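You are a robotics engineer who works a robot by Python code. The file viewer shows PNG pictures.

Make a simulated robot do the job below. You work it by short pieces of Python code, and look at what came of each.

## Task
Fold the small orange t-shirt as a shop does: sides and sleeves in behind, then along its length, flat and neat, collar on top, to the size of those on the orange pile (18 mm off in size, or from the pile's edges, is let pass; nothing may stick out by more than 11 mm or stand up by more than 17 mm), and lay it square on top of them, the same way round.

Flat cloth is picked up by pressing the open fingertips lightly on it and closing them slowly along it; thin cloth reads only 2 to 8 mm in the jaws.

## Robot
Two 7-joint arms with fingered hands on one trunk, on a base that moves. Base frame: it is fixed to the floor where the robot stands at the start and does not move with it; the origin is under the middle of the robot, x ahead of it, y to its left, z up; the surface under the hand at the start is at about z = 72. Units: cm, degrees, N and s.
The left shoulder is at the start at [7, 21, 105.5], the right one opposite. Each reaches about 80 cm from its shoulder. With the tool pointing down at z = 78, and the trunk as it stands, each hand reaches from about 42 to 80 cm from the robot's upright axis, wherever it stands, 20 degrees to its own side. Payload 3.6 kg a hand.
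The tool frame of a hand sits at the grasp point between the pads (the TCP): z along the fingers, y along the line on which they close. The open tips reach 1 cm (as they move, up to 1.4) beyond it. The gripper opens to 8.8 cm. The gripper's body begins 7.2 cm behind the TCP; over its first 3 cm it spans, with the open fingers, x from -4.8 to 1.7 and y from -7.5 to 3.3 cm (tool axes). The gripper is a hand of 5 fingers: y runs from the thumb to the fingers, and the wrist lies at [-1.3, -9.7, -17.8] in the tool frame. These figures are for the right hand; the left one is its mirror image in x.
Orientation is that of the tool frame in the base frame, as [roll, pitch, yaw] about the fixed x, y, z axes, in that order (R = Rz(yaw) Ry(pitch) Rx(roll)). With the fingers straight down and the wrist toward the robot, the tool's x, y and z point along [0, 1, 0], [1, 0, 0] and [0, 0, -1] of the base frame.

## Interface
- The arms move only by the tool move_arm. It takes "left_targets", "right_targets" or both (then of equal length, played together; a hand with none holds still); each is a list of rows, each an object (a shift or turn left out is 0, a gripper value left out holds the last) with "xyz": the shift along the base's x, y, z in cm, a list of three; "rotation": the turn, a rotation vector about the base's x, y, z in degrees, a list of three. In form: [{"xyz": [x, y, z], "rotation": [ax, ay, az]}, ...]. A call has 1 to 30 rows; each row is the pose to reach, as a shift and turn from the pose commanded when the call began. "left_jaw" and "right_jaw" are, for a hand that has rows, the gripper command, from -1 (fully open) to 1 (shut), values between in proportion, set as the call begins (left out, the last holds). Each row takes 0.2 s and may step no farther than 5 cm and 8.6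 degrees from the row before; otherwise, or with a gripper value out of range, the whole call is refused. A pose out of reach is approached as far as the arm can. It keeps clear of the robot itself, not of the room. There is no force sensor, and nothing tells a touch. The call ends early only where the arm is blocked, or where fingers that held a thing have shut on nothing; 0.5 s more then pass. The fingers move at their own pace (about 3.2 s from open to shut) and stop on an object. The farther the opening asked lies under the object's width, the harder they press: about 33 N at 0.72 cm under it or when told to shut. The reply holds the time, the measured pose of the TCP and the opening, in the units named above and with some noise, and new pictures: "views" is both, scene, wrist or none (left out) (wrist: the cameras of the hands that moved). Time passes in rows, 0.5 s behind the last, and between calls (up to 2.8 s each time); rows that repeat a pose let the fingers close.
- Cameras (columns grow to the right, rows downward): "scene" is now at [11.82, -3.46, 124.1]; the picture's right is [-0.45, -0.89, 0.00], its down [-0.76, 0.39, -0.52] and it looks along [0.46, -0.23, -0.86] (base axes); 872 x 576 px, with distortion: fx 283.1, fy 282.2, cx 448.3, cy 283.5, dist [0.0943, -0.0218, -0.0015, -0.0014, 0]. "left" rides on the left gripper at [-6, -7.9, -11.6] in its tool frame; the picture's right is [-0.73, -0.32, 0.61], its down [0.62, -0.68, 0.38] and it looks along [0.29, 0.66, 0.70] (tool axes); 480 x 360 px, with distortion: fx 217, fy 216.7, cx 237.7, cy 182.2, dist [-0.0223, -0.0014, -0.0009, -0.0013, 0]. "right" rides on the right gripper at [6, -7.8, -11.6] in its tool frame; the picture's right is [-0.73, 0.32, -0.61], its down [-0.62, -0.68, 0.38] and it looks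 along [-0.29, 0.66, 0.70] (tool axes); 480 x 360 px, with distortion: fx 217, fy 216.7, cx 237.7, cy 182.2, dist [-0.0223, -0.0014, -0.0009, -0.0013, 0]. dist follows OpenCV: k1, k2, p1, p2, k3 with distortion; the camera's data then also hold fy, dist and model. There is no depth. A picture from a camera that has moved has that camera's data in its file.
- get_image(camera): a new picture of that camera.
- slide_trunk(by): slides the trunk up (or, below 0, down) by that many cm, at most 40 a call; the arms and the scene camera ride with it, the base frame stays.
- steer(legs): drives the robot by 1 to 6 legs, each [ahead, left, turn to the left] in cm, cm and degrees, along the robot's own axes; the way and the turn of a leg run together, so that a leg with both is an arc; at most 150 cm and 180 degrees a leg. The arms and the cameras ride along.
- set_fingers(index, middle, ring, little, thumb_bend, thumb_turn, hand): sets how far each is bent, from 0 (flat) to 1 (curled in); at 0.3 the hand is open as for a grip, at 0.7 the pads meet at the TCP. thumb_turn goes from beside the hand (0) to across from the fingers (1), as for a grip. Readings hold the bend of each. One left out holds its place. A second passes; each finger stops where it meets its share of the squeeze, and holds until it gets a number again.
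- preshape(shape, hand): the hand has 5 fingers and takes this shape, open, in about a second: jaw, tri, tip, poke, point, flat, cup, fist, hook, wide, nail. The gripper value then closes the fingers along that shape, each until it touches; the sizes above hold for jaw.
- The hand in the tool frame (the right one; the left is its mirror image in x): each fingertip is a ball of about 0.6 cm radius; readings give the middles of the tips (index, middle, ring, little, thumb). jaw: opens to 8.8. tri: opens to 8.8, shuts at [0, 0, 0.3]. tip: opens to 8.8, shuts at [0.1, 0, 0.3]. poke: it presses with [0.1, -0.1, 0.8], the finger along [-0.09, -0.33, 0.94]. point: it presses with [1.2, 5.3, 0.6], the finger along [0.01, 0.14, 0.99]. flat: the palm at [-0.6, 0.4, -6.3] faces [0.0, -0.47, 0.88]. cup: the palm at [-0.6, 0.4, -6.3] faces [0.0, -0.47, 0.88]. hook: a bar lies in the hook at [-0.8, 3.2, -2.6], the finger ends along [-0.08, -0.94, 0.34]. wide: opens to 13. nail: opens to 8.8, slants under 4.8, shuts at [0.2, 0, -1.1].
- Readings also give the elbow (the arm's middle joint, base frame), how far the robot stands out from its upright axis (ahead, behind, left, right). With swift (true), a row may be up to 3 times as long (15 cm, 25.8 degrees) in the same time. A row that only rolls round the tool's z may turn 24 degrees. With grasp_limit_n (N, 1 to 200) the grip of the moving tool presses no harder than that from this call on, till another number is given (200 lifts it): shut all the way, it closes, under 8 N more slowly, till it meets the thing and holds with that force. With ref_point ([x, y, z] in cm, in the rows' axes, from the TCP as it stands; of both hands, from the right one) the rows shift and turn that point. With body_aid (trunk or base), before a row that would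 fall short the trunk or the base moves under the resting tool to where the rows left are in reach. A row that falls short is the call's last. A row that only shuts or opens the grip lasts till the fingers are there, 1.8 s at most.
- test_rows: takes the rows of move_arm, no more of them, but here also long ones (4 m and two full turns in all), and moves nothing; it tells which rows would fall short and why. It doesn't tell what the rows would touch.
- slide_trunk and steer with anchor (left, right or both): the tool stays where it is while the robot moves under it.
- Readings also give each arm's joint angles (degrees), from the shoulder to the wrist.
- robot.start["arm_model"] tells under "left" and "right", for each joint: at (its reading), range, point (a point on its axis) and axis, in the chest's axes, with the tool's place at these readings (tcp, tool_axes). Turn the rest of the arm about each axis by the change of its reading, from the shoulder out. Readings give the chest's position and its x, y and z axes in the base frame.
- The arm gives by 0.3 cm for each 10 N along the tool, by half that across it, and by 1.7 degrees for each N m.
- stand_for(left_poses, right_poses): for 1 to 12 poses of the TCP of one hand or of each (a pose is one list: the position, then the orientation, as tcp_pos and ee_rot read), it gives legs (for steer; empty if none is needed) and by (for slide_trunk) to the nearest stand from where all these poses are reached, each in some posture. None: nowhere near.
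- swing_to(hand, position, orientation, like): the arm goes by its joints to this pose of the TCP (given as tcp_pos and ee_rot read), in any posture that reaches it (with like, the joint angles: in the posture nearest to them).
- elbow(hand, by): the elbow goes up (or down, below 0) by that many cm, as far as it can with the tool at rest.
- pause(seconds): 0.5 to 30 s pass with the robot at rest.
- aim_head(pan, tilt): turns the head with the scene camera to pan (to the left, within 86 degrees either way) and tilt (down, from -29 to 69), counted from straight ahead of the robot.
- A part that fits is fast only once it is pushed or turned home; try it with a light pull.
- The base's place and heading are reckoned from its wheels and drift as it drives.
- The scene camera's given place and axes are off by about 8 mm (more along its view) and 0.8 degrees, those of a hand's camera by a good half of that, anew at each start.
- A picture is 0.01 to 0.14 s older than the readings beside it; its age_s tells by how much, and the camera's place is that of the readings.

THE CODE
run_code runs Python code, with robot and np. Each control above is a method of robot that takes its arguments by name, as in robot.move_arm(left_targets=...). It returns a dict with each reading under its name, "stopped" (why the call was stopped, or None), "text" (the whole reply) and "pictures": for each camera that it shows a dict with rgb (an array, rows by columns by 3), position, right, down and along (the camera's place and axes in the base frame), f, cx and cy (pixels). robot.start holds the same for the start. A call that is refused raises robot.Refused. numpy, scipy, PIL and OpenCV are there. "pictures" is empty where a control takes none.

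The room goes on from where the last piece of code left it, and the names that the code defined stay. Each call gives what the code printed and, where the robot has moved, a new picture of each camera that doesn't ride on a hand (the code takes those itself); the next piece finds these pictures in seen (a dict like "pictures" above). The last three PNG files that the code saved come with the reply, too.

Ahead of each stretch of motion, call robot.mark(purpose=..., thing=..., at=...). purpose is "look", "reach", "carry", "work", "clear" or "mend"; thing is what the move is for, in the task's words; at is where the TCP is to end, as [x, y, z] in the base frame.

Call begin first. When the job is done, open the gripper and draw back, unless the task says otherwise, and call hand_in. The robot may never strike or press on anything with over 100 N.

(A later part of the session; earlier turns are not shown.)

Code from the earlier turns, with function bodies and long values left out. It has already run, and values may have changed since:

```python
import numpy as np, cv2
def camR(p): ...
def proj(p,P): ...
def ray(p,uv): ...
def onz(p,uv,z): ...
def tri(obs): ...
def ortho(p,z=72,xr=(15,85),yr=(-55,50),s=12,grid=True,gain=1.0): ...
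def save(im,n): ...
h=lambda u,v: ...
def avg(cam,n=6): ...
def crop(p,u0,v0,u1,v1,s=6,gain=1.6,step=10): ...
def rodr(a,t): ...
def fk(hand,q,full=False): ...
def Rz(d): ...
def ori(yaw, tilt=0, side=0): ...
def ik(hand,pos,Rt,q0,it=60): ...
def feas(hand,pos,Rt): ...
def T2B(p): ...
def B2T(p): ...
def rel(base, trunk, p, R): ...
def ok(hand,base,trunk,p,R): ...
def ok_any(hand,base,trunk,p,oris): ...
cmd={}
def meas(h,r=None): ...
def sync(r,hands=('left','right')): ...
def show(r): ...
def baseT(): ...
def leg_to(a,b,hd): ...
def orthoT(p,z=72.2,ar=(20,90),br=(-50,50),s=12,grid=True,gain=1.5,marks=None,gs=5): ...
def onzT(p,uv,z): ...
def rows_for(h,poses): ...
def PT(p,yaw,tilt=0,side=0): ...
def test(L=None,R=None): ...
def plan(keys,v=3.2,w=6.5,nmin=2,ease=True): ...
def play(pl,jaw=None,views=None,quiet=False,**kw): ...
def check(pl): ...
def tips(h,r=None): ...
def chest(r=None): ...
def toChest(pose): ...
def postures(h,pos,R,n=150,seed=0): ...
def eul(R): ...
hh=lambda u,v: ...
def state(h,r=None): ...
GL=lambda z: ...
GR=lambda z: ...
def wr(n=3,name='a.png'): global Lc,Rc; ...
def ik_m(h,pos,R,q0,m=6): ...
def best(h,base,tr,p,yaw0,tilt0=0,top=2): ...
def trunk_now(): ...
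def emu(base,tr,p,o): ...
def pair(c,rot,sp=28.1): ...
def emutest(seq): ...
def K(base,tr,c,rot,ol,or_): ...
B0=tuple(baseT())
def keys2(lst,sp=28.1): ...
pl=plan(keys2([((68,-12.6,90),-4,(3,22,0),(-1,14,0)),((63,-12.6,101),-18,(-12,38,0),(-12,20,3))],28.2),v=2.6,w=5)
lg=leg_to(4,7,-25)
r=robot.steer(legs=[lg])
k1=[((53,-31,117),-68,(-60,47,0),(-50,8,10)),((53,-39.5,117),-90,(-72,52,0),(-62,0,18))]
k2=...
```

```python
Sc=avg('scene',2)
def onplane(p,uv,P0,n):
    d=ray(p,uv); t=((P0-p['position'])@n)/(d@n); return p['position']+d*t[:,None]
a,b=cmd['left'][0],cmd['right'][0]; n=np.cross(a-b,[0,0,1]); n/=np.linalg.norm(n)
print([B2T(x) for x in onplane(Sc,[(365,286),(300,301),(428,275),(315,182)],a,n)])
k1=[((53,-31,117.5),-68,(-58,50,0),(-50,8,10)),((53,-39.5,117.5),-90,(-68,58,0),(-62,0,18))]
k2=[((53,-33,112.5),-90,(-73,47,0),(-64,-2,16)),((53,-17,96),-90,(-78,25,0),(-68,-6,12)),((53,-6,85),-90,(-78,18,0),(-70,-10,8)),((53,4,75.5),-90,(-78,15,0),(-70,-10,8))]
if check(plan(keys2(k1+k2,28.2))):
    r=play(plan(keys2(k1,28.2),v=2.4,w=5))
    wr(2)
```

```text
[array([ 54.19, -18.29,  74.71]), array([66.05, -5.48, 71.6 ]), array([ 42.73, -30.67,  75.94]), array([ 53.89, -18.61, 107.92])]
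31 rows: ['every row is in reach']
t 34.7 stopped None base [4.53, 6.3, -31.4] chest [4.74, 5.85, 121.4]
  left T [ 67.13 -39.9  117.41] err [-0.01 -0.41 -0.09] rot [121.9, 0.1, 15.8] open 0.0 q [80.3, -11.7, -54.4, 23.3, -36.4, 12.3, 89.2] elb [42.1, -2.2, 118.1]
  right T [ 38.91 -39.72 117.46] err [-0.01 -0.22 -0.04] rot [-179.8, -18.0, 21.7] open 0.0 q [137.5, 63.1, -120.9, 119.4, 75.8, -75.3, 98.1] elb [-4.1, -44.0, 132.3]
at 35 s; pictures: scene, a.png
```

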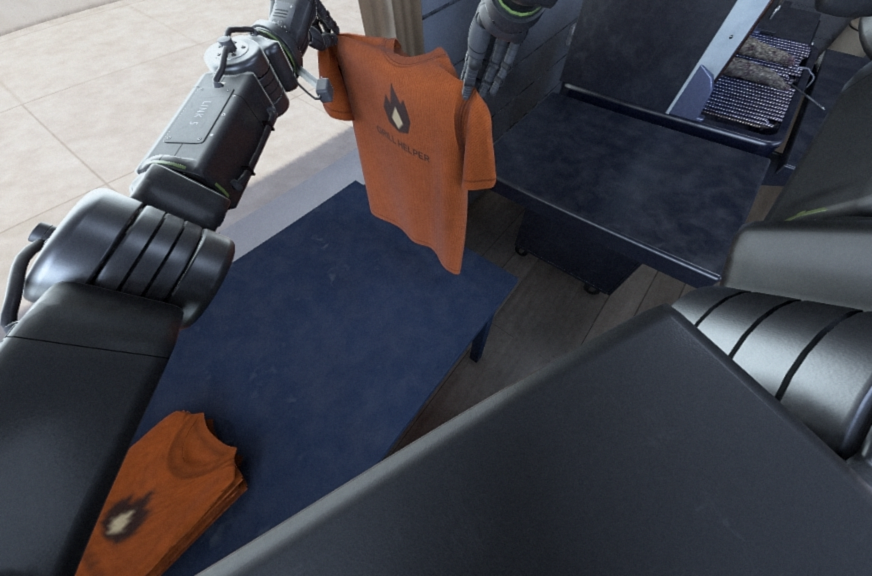

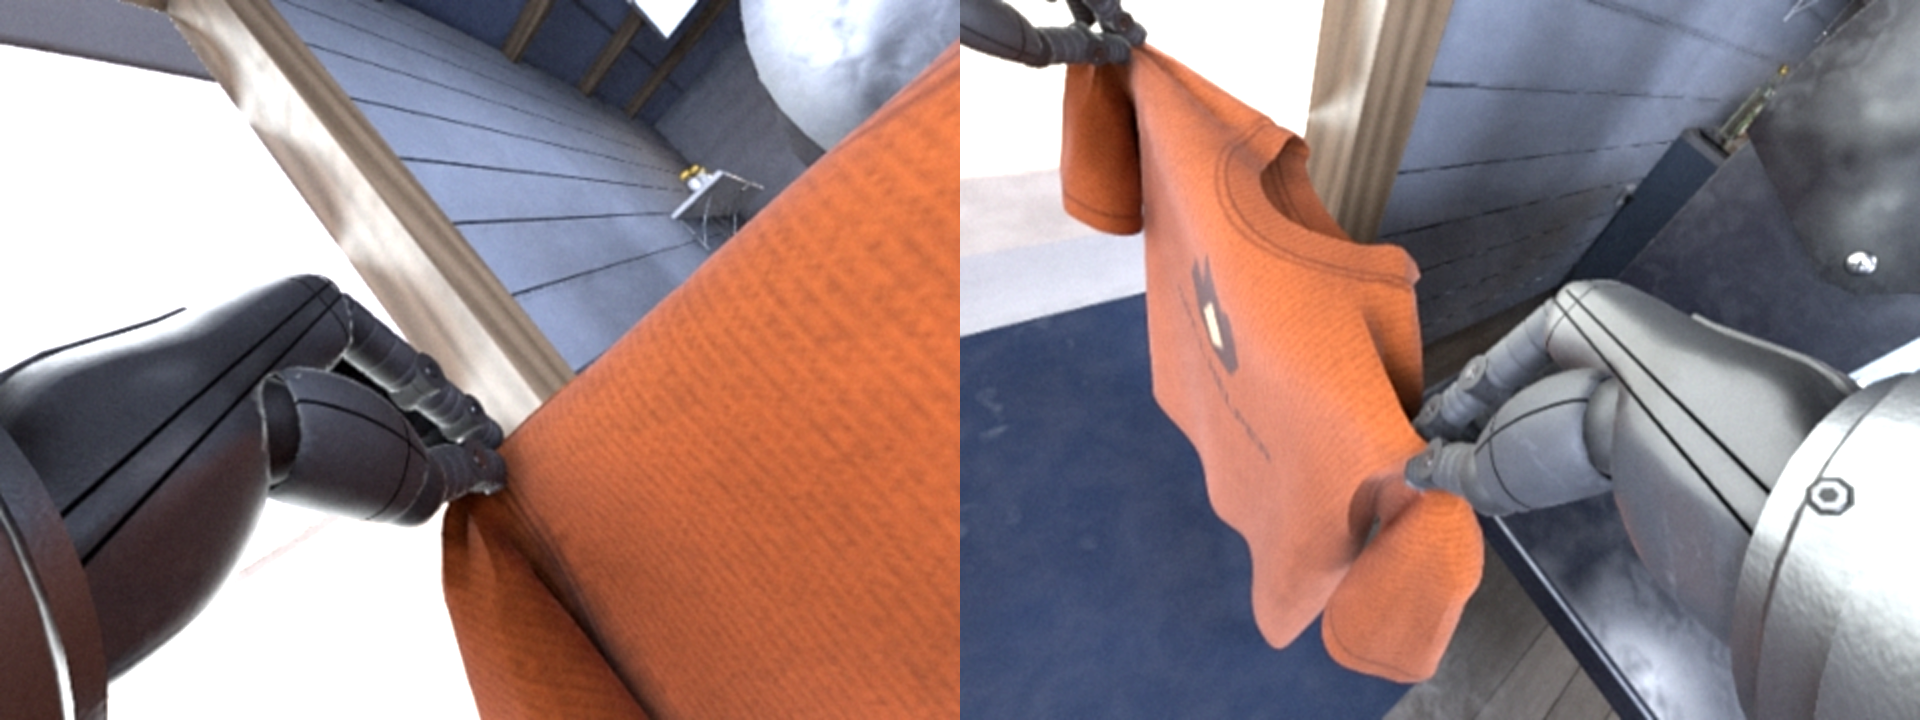

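```python
k2=[((53,-38,115.2),-90,(-69,55,0),(-62,0,18)),((53,-31.5,111),-90,(-73,45,0),(-64,-2,16)),((53,-16,96),-90,(-78,25,0),(-68,-6,12)),((53,-11,91),-90,(-78,22,0),(-68,-8,11))]
k3=[((53,-5,85),-90,(-78,18,0),(-68,-10,10)),((53,6,75.2),-90,(-78,15,0),(-66,-10,10))]
if check(plan(keys2(k2+k3,28.2))):
    r=play(plan(keys2(k2,28.2),v=2.4,w=5))
    wr(2)
```

```text
22 rows: ['every row is in reach']
t 41.4 stopped None base [4.53, 6.3, -31.4] chest [4.9, 6.11, 121.41]
  left T [ 67.14 -10.96  90.91] err [ 0.04  0.04 -0.09] rot [157.9, -0.1, 5.5] open 0.0 q [80.0, 36.8, -107.2, 70.8, -26.6, 16.7, 107.9] elb [51.8, 20.8, 116.0]
  right T [ 38.95 -11.04  90.99] err [ 0.04 -0.05 -0.01] rot [-172.3, -11.0, 16.0] open 0.0 q [106.0, 4.8, -128.3, 122.8, 63.0, -75.8, 169.7] elb [24.9, -31.3, 128.2]
at 41 s; pictures: scene, a.png
```

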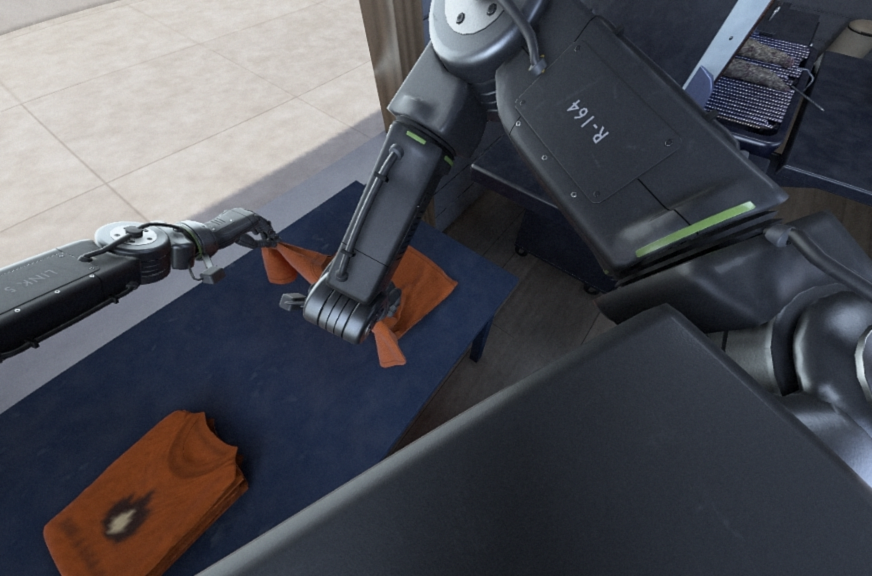

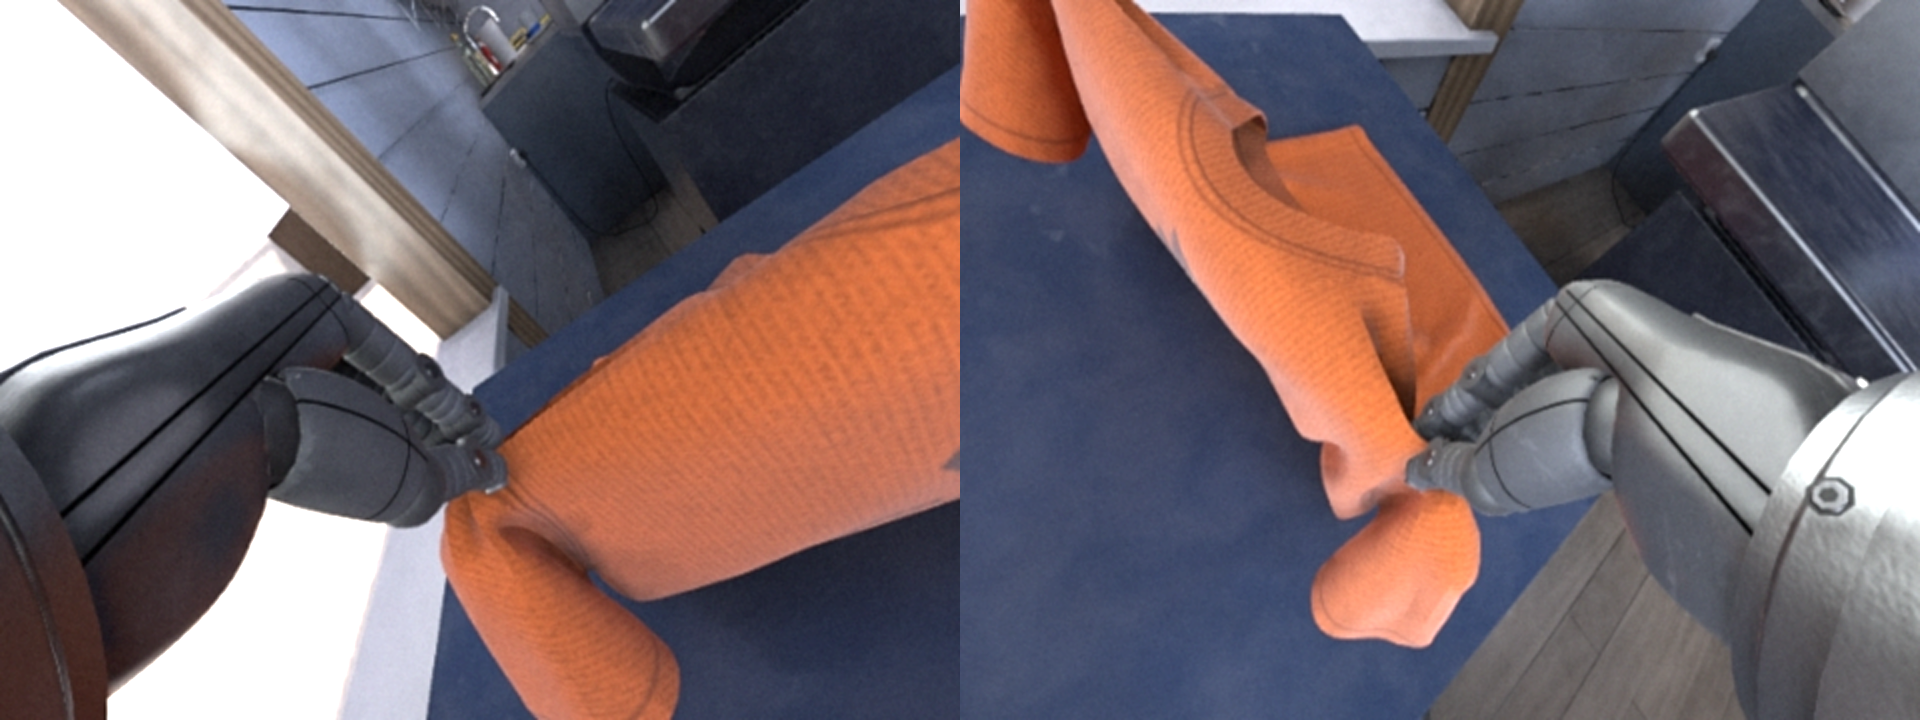

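```python
k3=[((53,-4.5,85.5),-90,(-78,18,0),(-68,-10,10)),((53,6,75.2),-90,(-78,15,0),(-66,-10,10))]
pl=plan(keys2(k3,28.2),v=2.0,w=5)
if check(pl):
    r=play(pl)
    wr(2)
```

```text
14 rows: ['every row is in reach']
t 46.0 stopped None base [4.53, 6.3, -31.4] chest [4.9, 6.25, 121.46]
  left T [67.1   5.96 75.17] err [-0.   -0.04 -0.03] rot [165.1, 0.0, 5.6] open 0.0 q [54.7, 44.3, -91.9, 54.6, -21.8, 31.7, 80.6] elb [48.2, 26.7, 107.5]
  right T [38.88  5.88 75.22] err [-0.03 -0.12  0.02] rot [-170.3, -10.1, 17.6] open 0.0 q [70.0, -21.1, -129.4, 84.2, 52.8, -81.2, 167.3] elb [28.1, -17.5, 110.2]
at 46 s; pictures: scene, a.png
```

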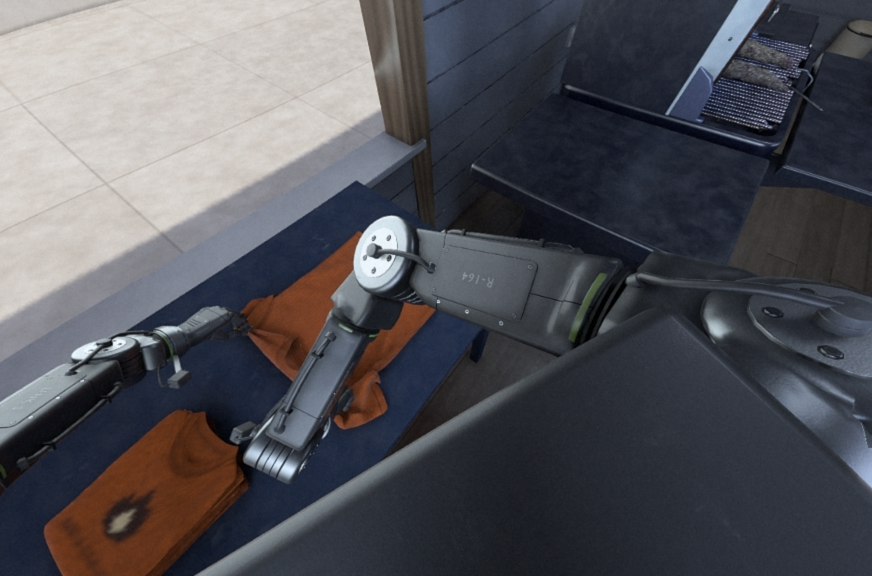

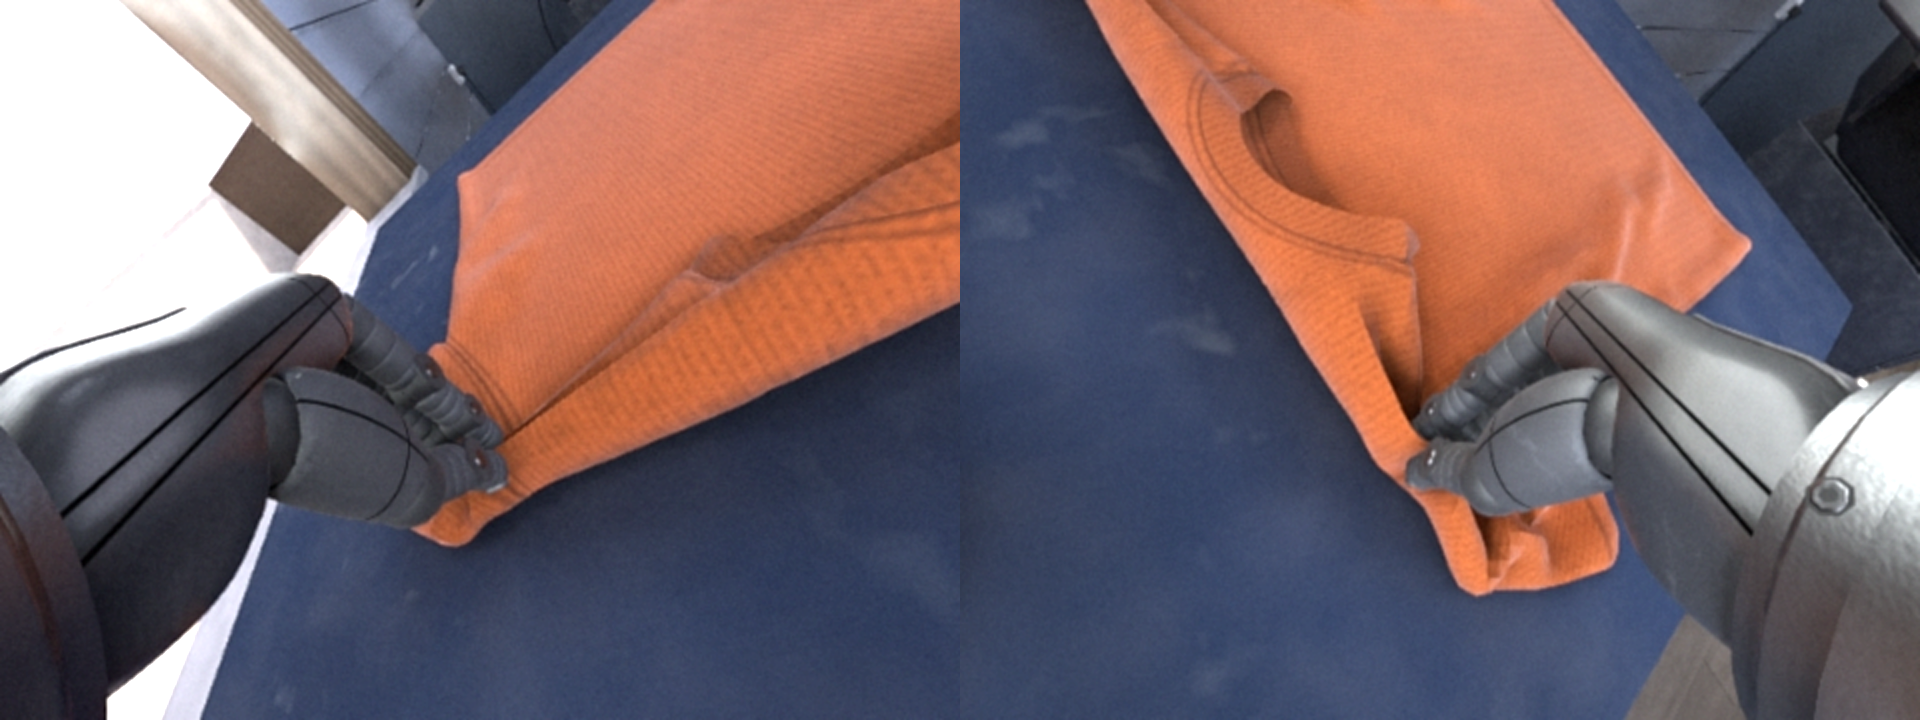

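```python
Sc=avg('scene',3)
save(crop(Sc,215,215,455,445,s=5,gain=2.0),'a.png')
save(np.hstack([orthoT(p,z=72.5,ar=(20,88),br=(-45,22),s=9,gain=g) for p,g in ((Sc,1.6),(Lc,1),(Rc,1))]),'b.png')
```

```text
at 49 s; pictures: a.png, b.png
```

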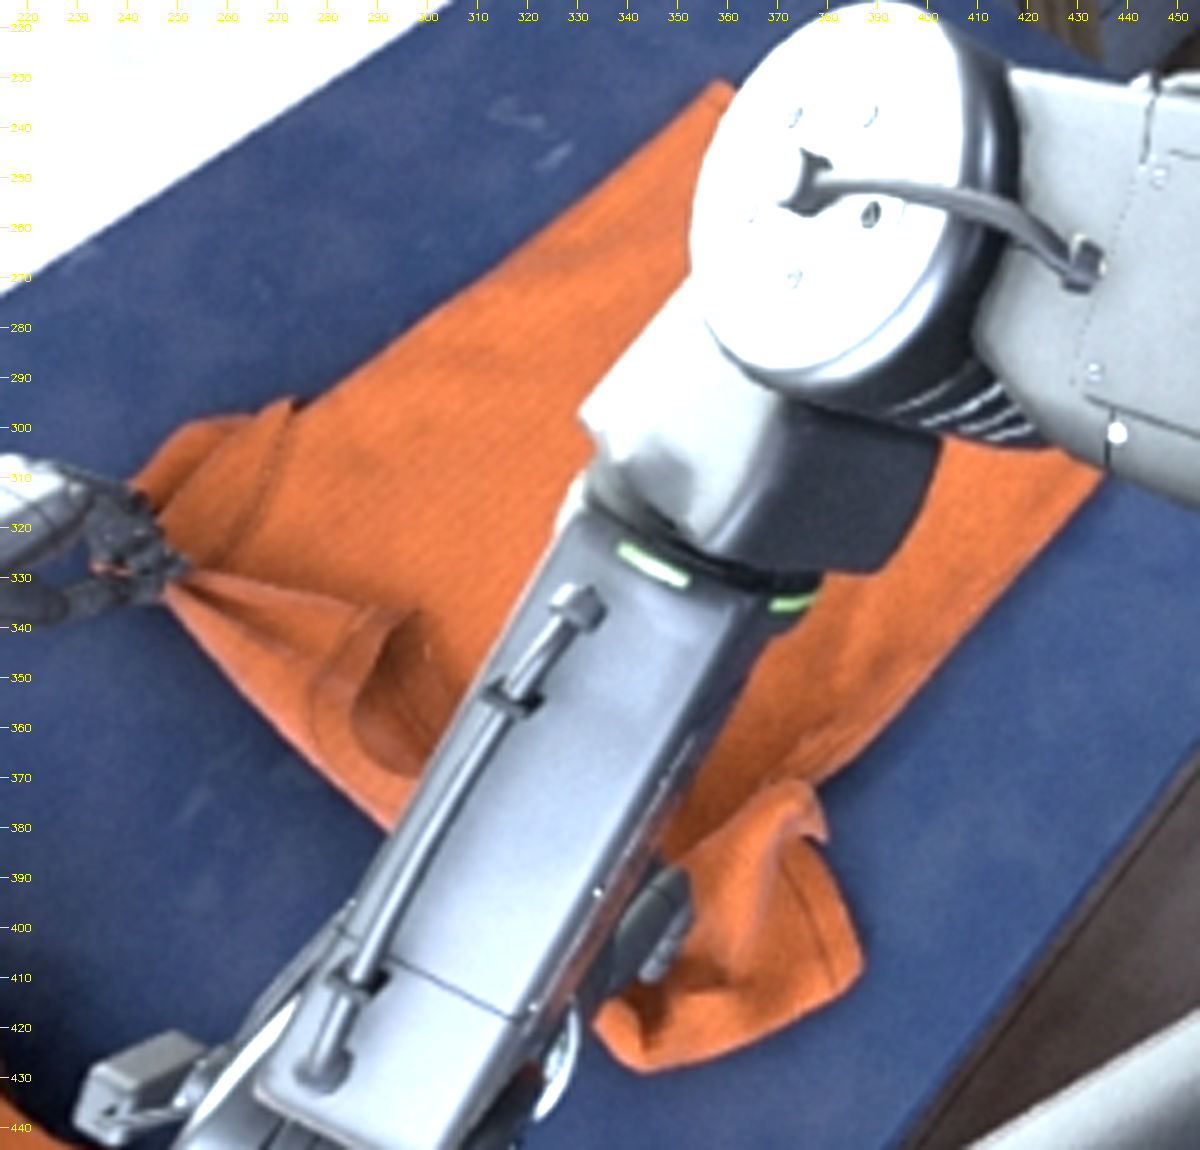

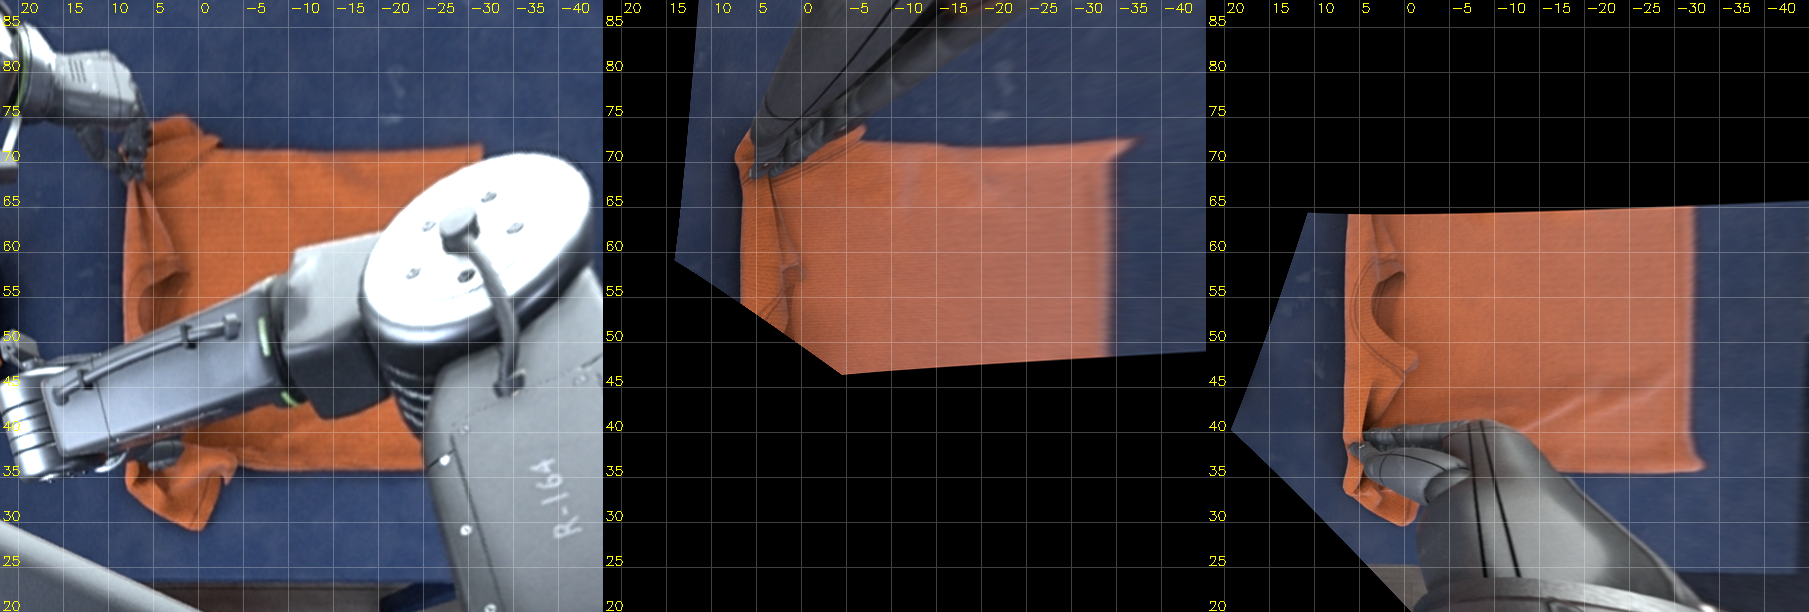

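```python
print(tips('left'),tips('right'))
kL=[PT([66.5,6,74.0],-84,6,0),PT([66,11,73.7],-88,3,0),PT([66,17,73.7],-88,3,0),PT([68,19,82],-80,8,0)]
for y1,y2,sd in ((-50,-40,10),(-45,-30,10),(-40,-20,8)):
    kR=[PT([39.5,6,74.2],-60,-6,10),PT([39,10.5,73.9],y1,-2,sd),PT([38.5,15.5,73.9],y2,0,sd),PT([38,16,83],y2+20,0,sd)]
    check(plan({'left':kL,'right':kR},v=1.5,w=5))
```

```text
[[66.62  5.36 74.85]
 [68.15  5.93 74.84]
 [69.28  6.57 75.03]
 [70.44  7.   76.17]
 [66.8   6.54 74.7 ]] [[39.64  5.9  74.88]
 [38.15  5.33 74.61]
 [36.72  5.15 74.87]
 [35.61  4.2  75.49]
 [38.55  6.5  75.04]]
18 rows: ["right hand would fall short: row 4, 5, 6, 7, 8, 9, 10, 11, 12, 13, 14, 15, 16, 17, 18 (row 4: the arm would meet the robot's body; short by 0.6 cm and 4.0 degrees; the last pose is in reach with the trunk moved by -40.0 cm; with body_aid the robot looks for a place from which the rows are in reach)"]
18 rows: ["right hand would fall short: row 4, 5, 6, 7, 8, 9, 10, 11, 12, 13, 14, 15, 16, 17, 18 (row 4: the arm would meet the robot's body; short by 0.6 cm and 5.0 degrees; another posture of the arm reaches the last pose; with body_aid the robot looks for a place from which the rows are in reach)"]
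19 rows: ["right hand would fall short: row 4, 5, 6, 7, 8, 9, 10, 11, 12, 13, 14, 15, 16, 17, 18, 19 (row 4: the arm would meet the robot's body; short by 0.4 cm and 5.0 degrees; another posture of the arm reaches the last pose; with body_aid the robot looks for a place from which the rows are in reach)"]
at 52 s; pictures: scene
```

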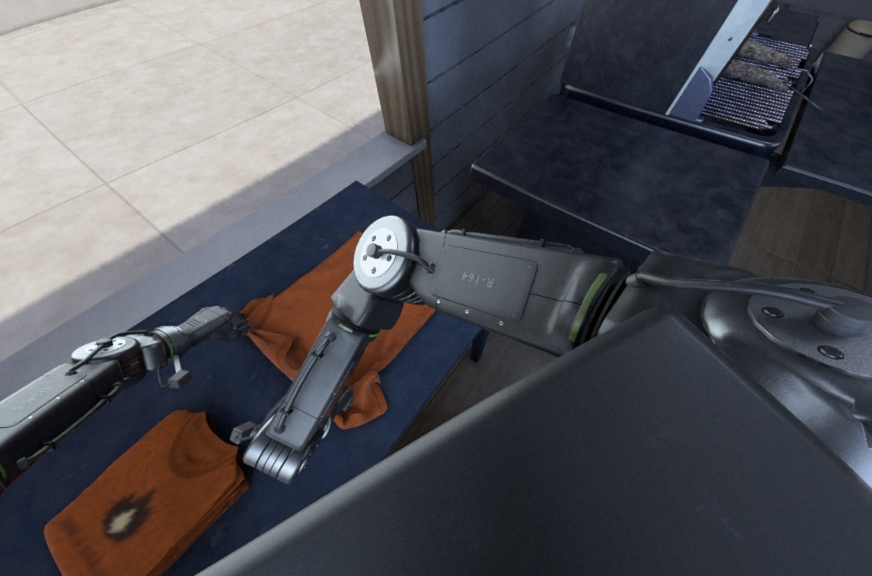

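```python
robot.mark(purpose='clear',thing='the small orange t-shirt',at=T2B([67,6,75]).tolist())
r=play({h:[cmd[h]]*7 for h in ('left','right')},jaw=-0.2)
print(tips('left'),tips('right'))
wr(2); Sc=avg('scene',3); save(crop(Sc,215,215,455,445,s=5,gain=2.0),'b.png')
```

```text
t 53.9 stopped None base [4.53, 6.3, -31.4] chest [4.9, 6.25, 121.46]
  left T [67.11  5.95 75.18] err [ 0.01 -0.05 -0.02] rot [165.1, 0.0, 5.6] open 5.34 q [54.7, 44.3, -91.9, 54.6, -21.8, 31.7, 80.6] elb [48.2, 26.7, 107.5]
  right T [38.87  5.88 75.22] err [-0.04 -0.12  0.02] rot [-170.2, -10.1, 17.6] open 5.33 q [70.0, -21.1, -129.4, 84.2, 52.8, -81.2, 167.3] elb [28.1, -17.5, 110.2]
[[67.17  2.74 75.71]
 [68.64  2.9  75.65]
 [70.07  3.28 76.  ]
 [70.95  4.21 76.77]
 [66.42  8.94 74.04]] [[40.69  3.3  74.38]
 [39.5   2.74 74.18]
 [38.16  2.12 74.28]
 [36.92  1.2  74.92]
 [37.5   8.94 75.46]]
at 54 s; pictures: scene, a.png, b.png
```

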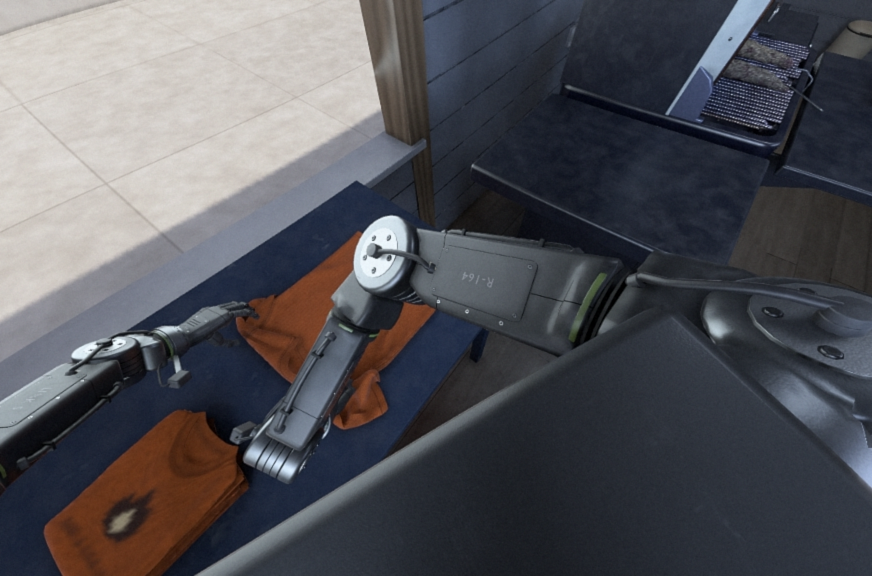

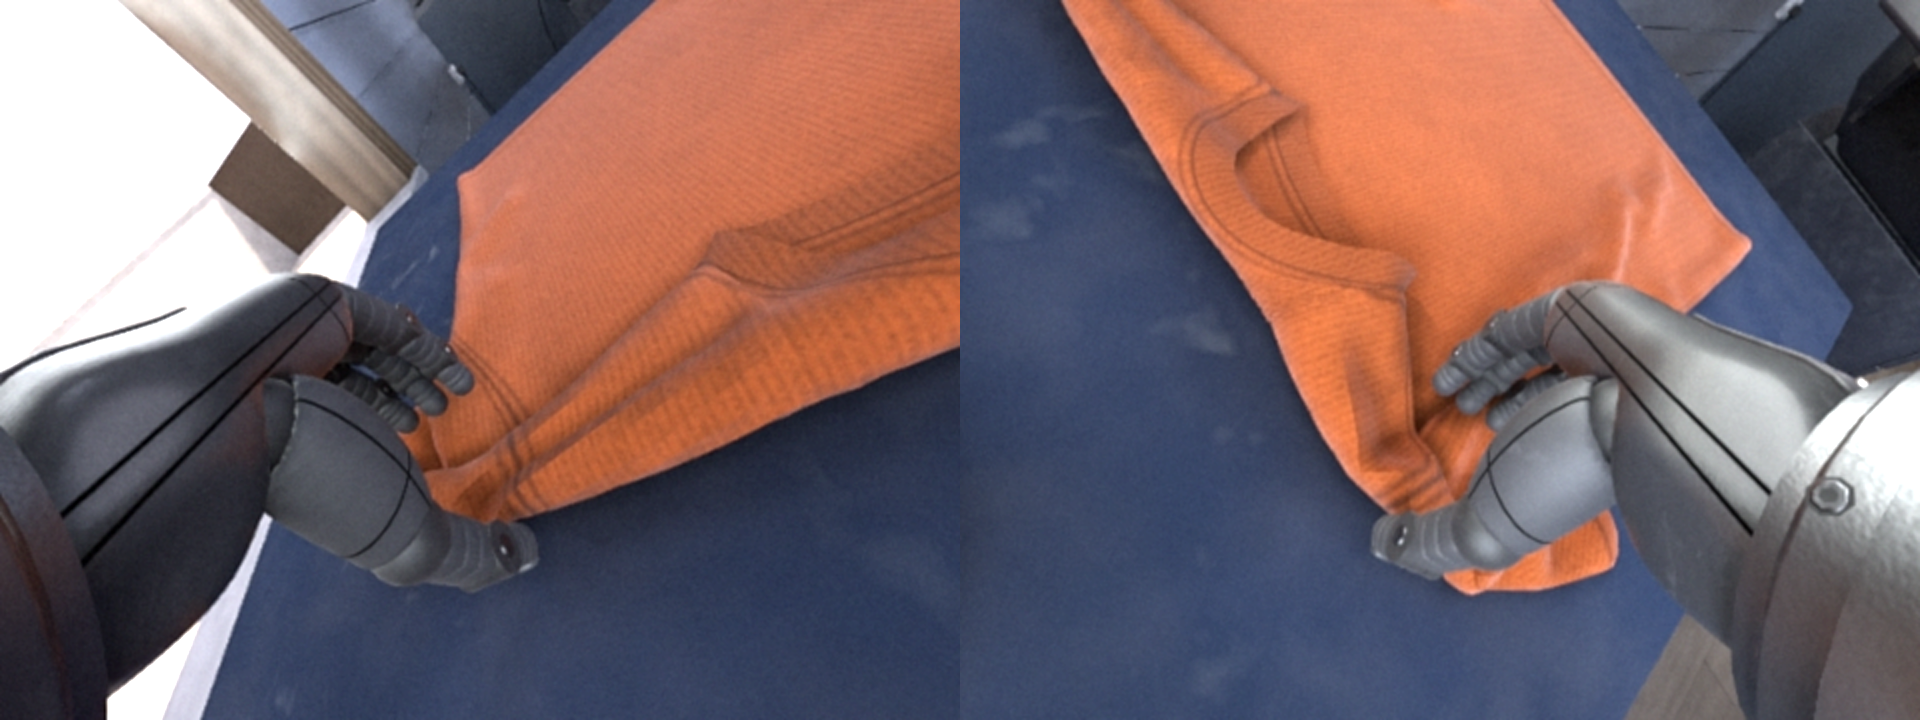

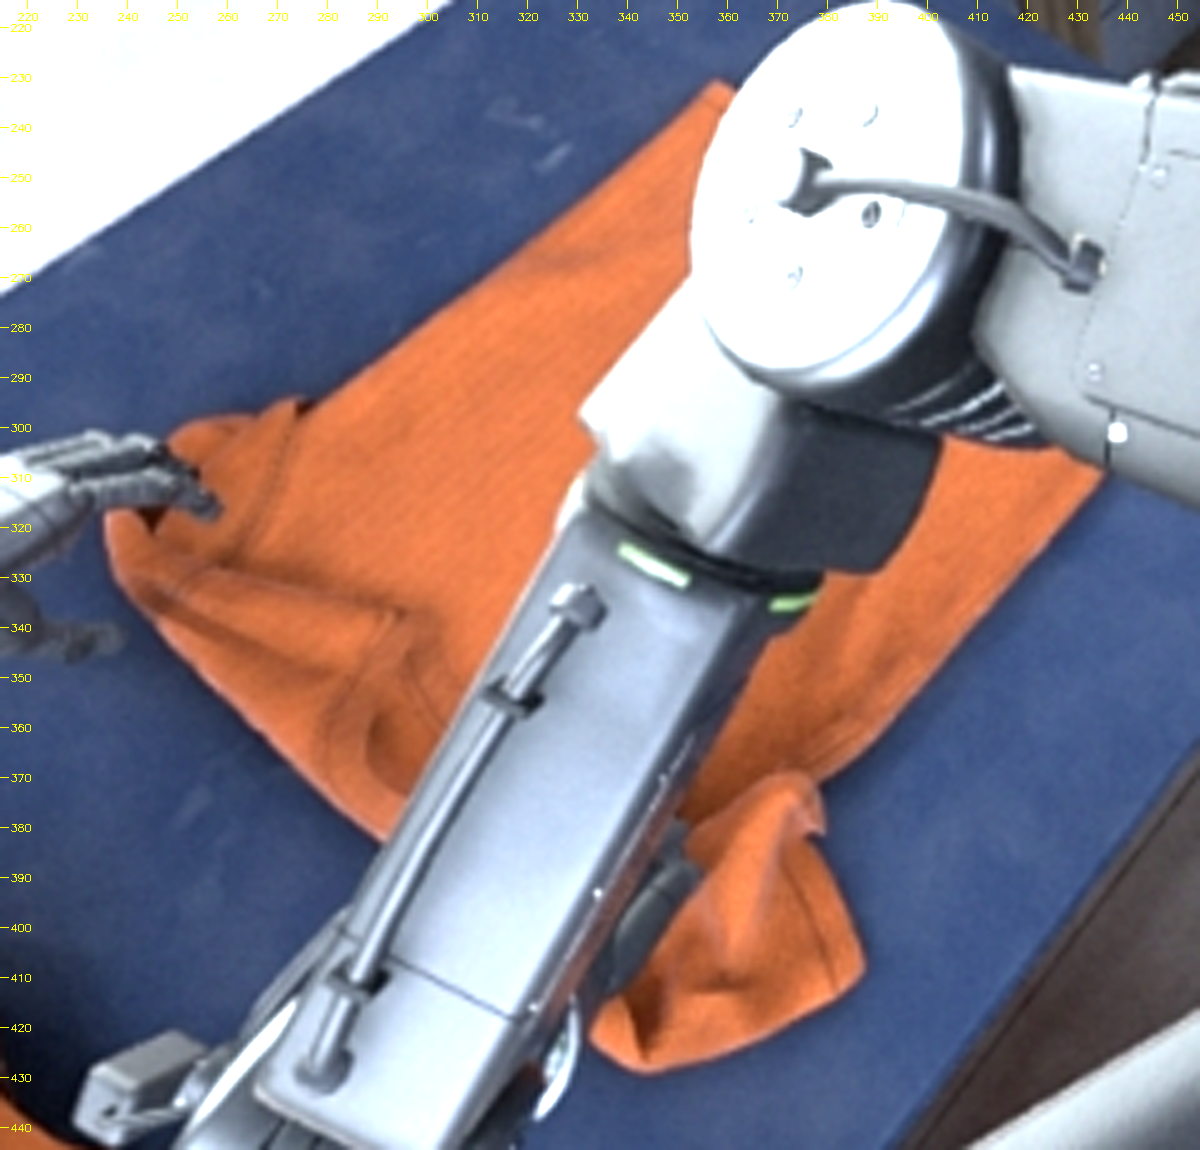

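```python
print('far collar tip',B2T(tri([(Lc,hh(718,232)),(Rc,hh(1293-960,95)),(Sc,(295,336))])[0]))
print('near collar tip',onzT(Rc,[hh(1415-960,270)],73.2))
save(np.hstack([orthoT(p,z=73.2,ar=(26,80),br=(-12,24),s=15,gain=g) for p,g in ((Sc,1.6),(Lc,1),(Rc,1))]),'b.png')
for yw in (10,35,60):
    kL=[PT([64.5,2,78],-80,5,0),PT([62,-3,75.5],-80,0,0),PT([62,-3,73.8],-80,0,0),PT([62,8,73.8],-80,0,0),PT([62,18,73.8],-80,0,0)]
    kR=[PT([41,0,80],-30,-8,10),PT([44,-3,76],yw,0,5),PT([44,-3,73.8],yw,0,5),PT([44,8,73.8],yw,0,5),PT([44,18,73.8],yw,0,5)]
    check(plan({'left':kL,'right':kR},v=2,w=7))
```

```text
far collar tip [57.08  0.85 73.62]
near collar tip [[45.8   0.38 73.2 ]]
25 rows: ["right hand would fall short: row 24, 25 (row 24: the arm would meet the robot's body; short by 1.2 cm and 0.0 degrees; the last pose is in reach with the trunk moved by -5.0 cm; with body_aid the robot looks for a place from which the rows are in reach)"]
28 rows: ['every row is in reach']
32 rows: ['right hand would fall short: row 26, 27, 28, 29, 30 (row 26: joint 2, 3 at its end (1 is at the shoulder); short by 0.9 cm and 0.0 degrees; another posture of the arm reaches the last pose; with body_aid the robot looks for a place from which the rows are in reach)']
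at 54 s; pictures: scene, b.png
```

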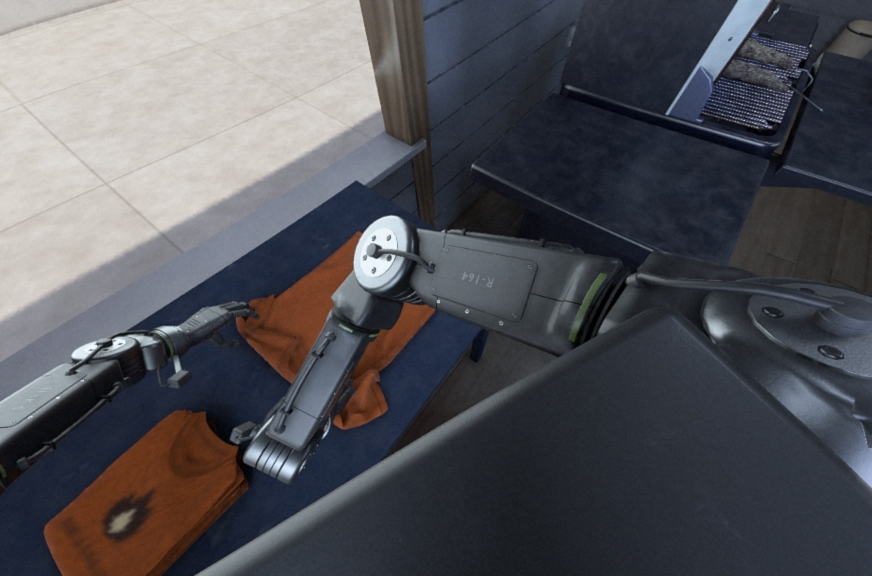

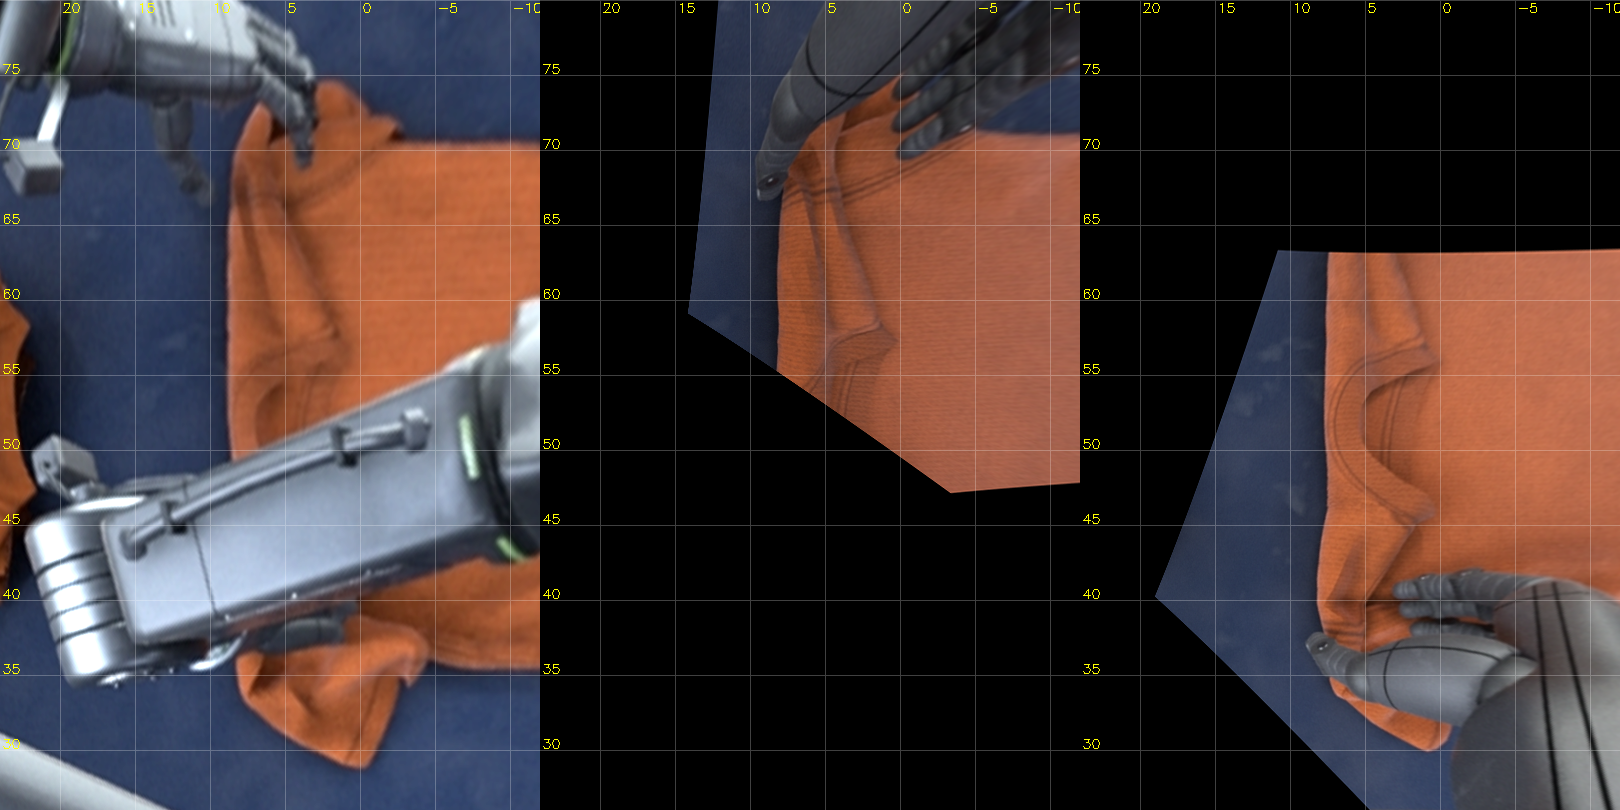

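```python
robot.mark(purpose='mend',thing='roll out the collar of the small orange t-shirt',at=T2B([60,17,73.7]).tolist())
kL=[PT([64.5,3,78.5],-80,5,0),PT([60.5,-2,76.5],-80,0,0),PT([60,-2,73.7],-80,0,0)]
kR=[PT([41,0.5,80],-30,-8,10),PT([43.5,-2,76.5],33,0,4),PT([43.5,-2,73.7],35,0,3)]
kL2=[PT([60,8,73.7],-80,0,0)];kR2=[PT([43.5,8,73.7],35,0,3)]
if check(plan({'left':kL+kL2,'right':kR+kR2},v=2,w=7)):
    r=play(plan({'left':kL,'right':kR},v=2,w=7),jaw=0.85,quiet=True); print(state('left'),'\n',state('right'))
    wr(1,'b.png')
    r=play(plan({'left':kL2,'right':kR2},v=1.5,w=7))
    wr(2)
```

```text
23 rows: ['every row is in reach']
dz 0.00 tipz [73.29 73.36 73.6  73.44] bend [0.67, 0.67, 0.66, 0.67, 0.67, 1.0] rot [179.8, 0.1, 3.9] 
 dz -0.04 tipz [73.4  73.31 73.48 73.41] bend [0.67, 0.67, 0.67, 0.67, 0.67, 1.0] rot [180.0, -3.2, 118.5]
t 60.3 stopped None base [4.53, 6.3, -31.4] chest [4.88, 6.2, 121.47]
  left T [59.97  7.94 73.69] err [-0.04 -0.06 -0.01] rot [179.8, 0.1, 3.9] open 0.62 q [71.5, 48.7, -121.7, 77.6, -36.7, 14.1, 106.8] elb [50.1, 28.0, 113.0]
  right T [43.49  7.9  73.69] err [-0.03 -0.1  -0.01] rot [180.0, -3.2, 118.5] open 0.78 q [59.7, -1.6, -114.9, 81.8, 27.7, -37.3, 59.2] elb [23.2, -25.9, 105.0]
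at 60 s; pictures: scene, b.png, a.png
```

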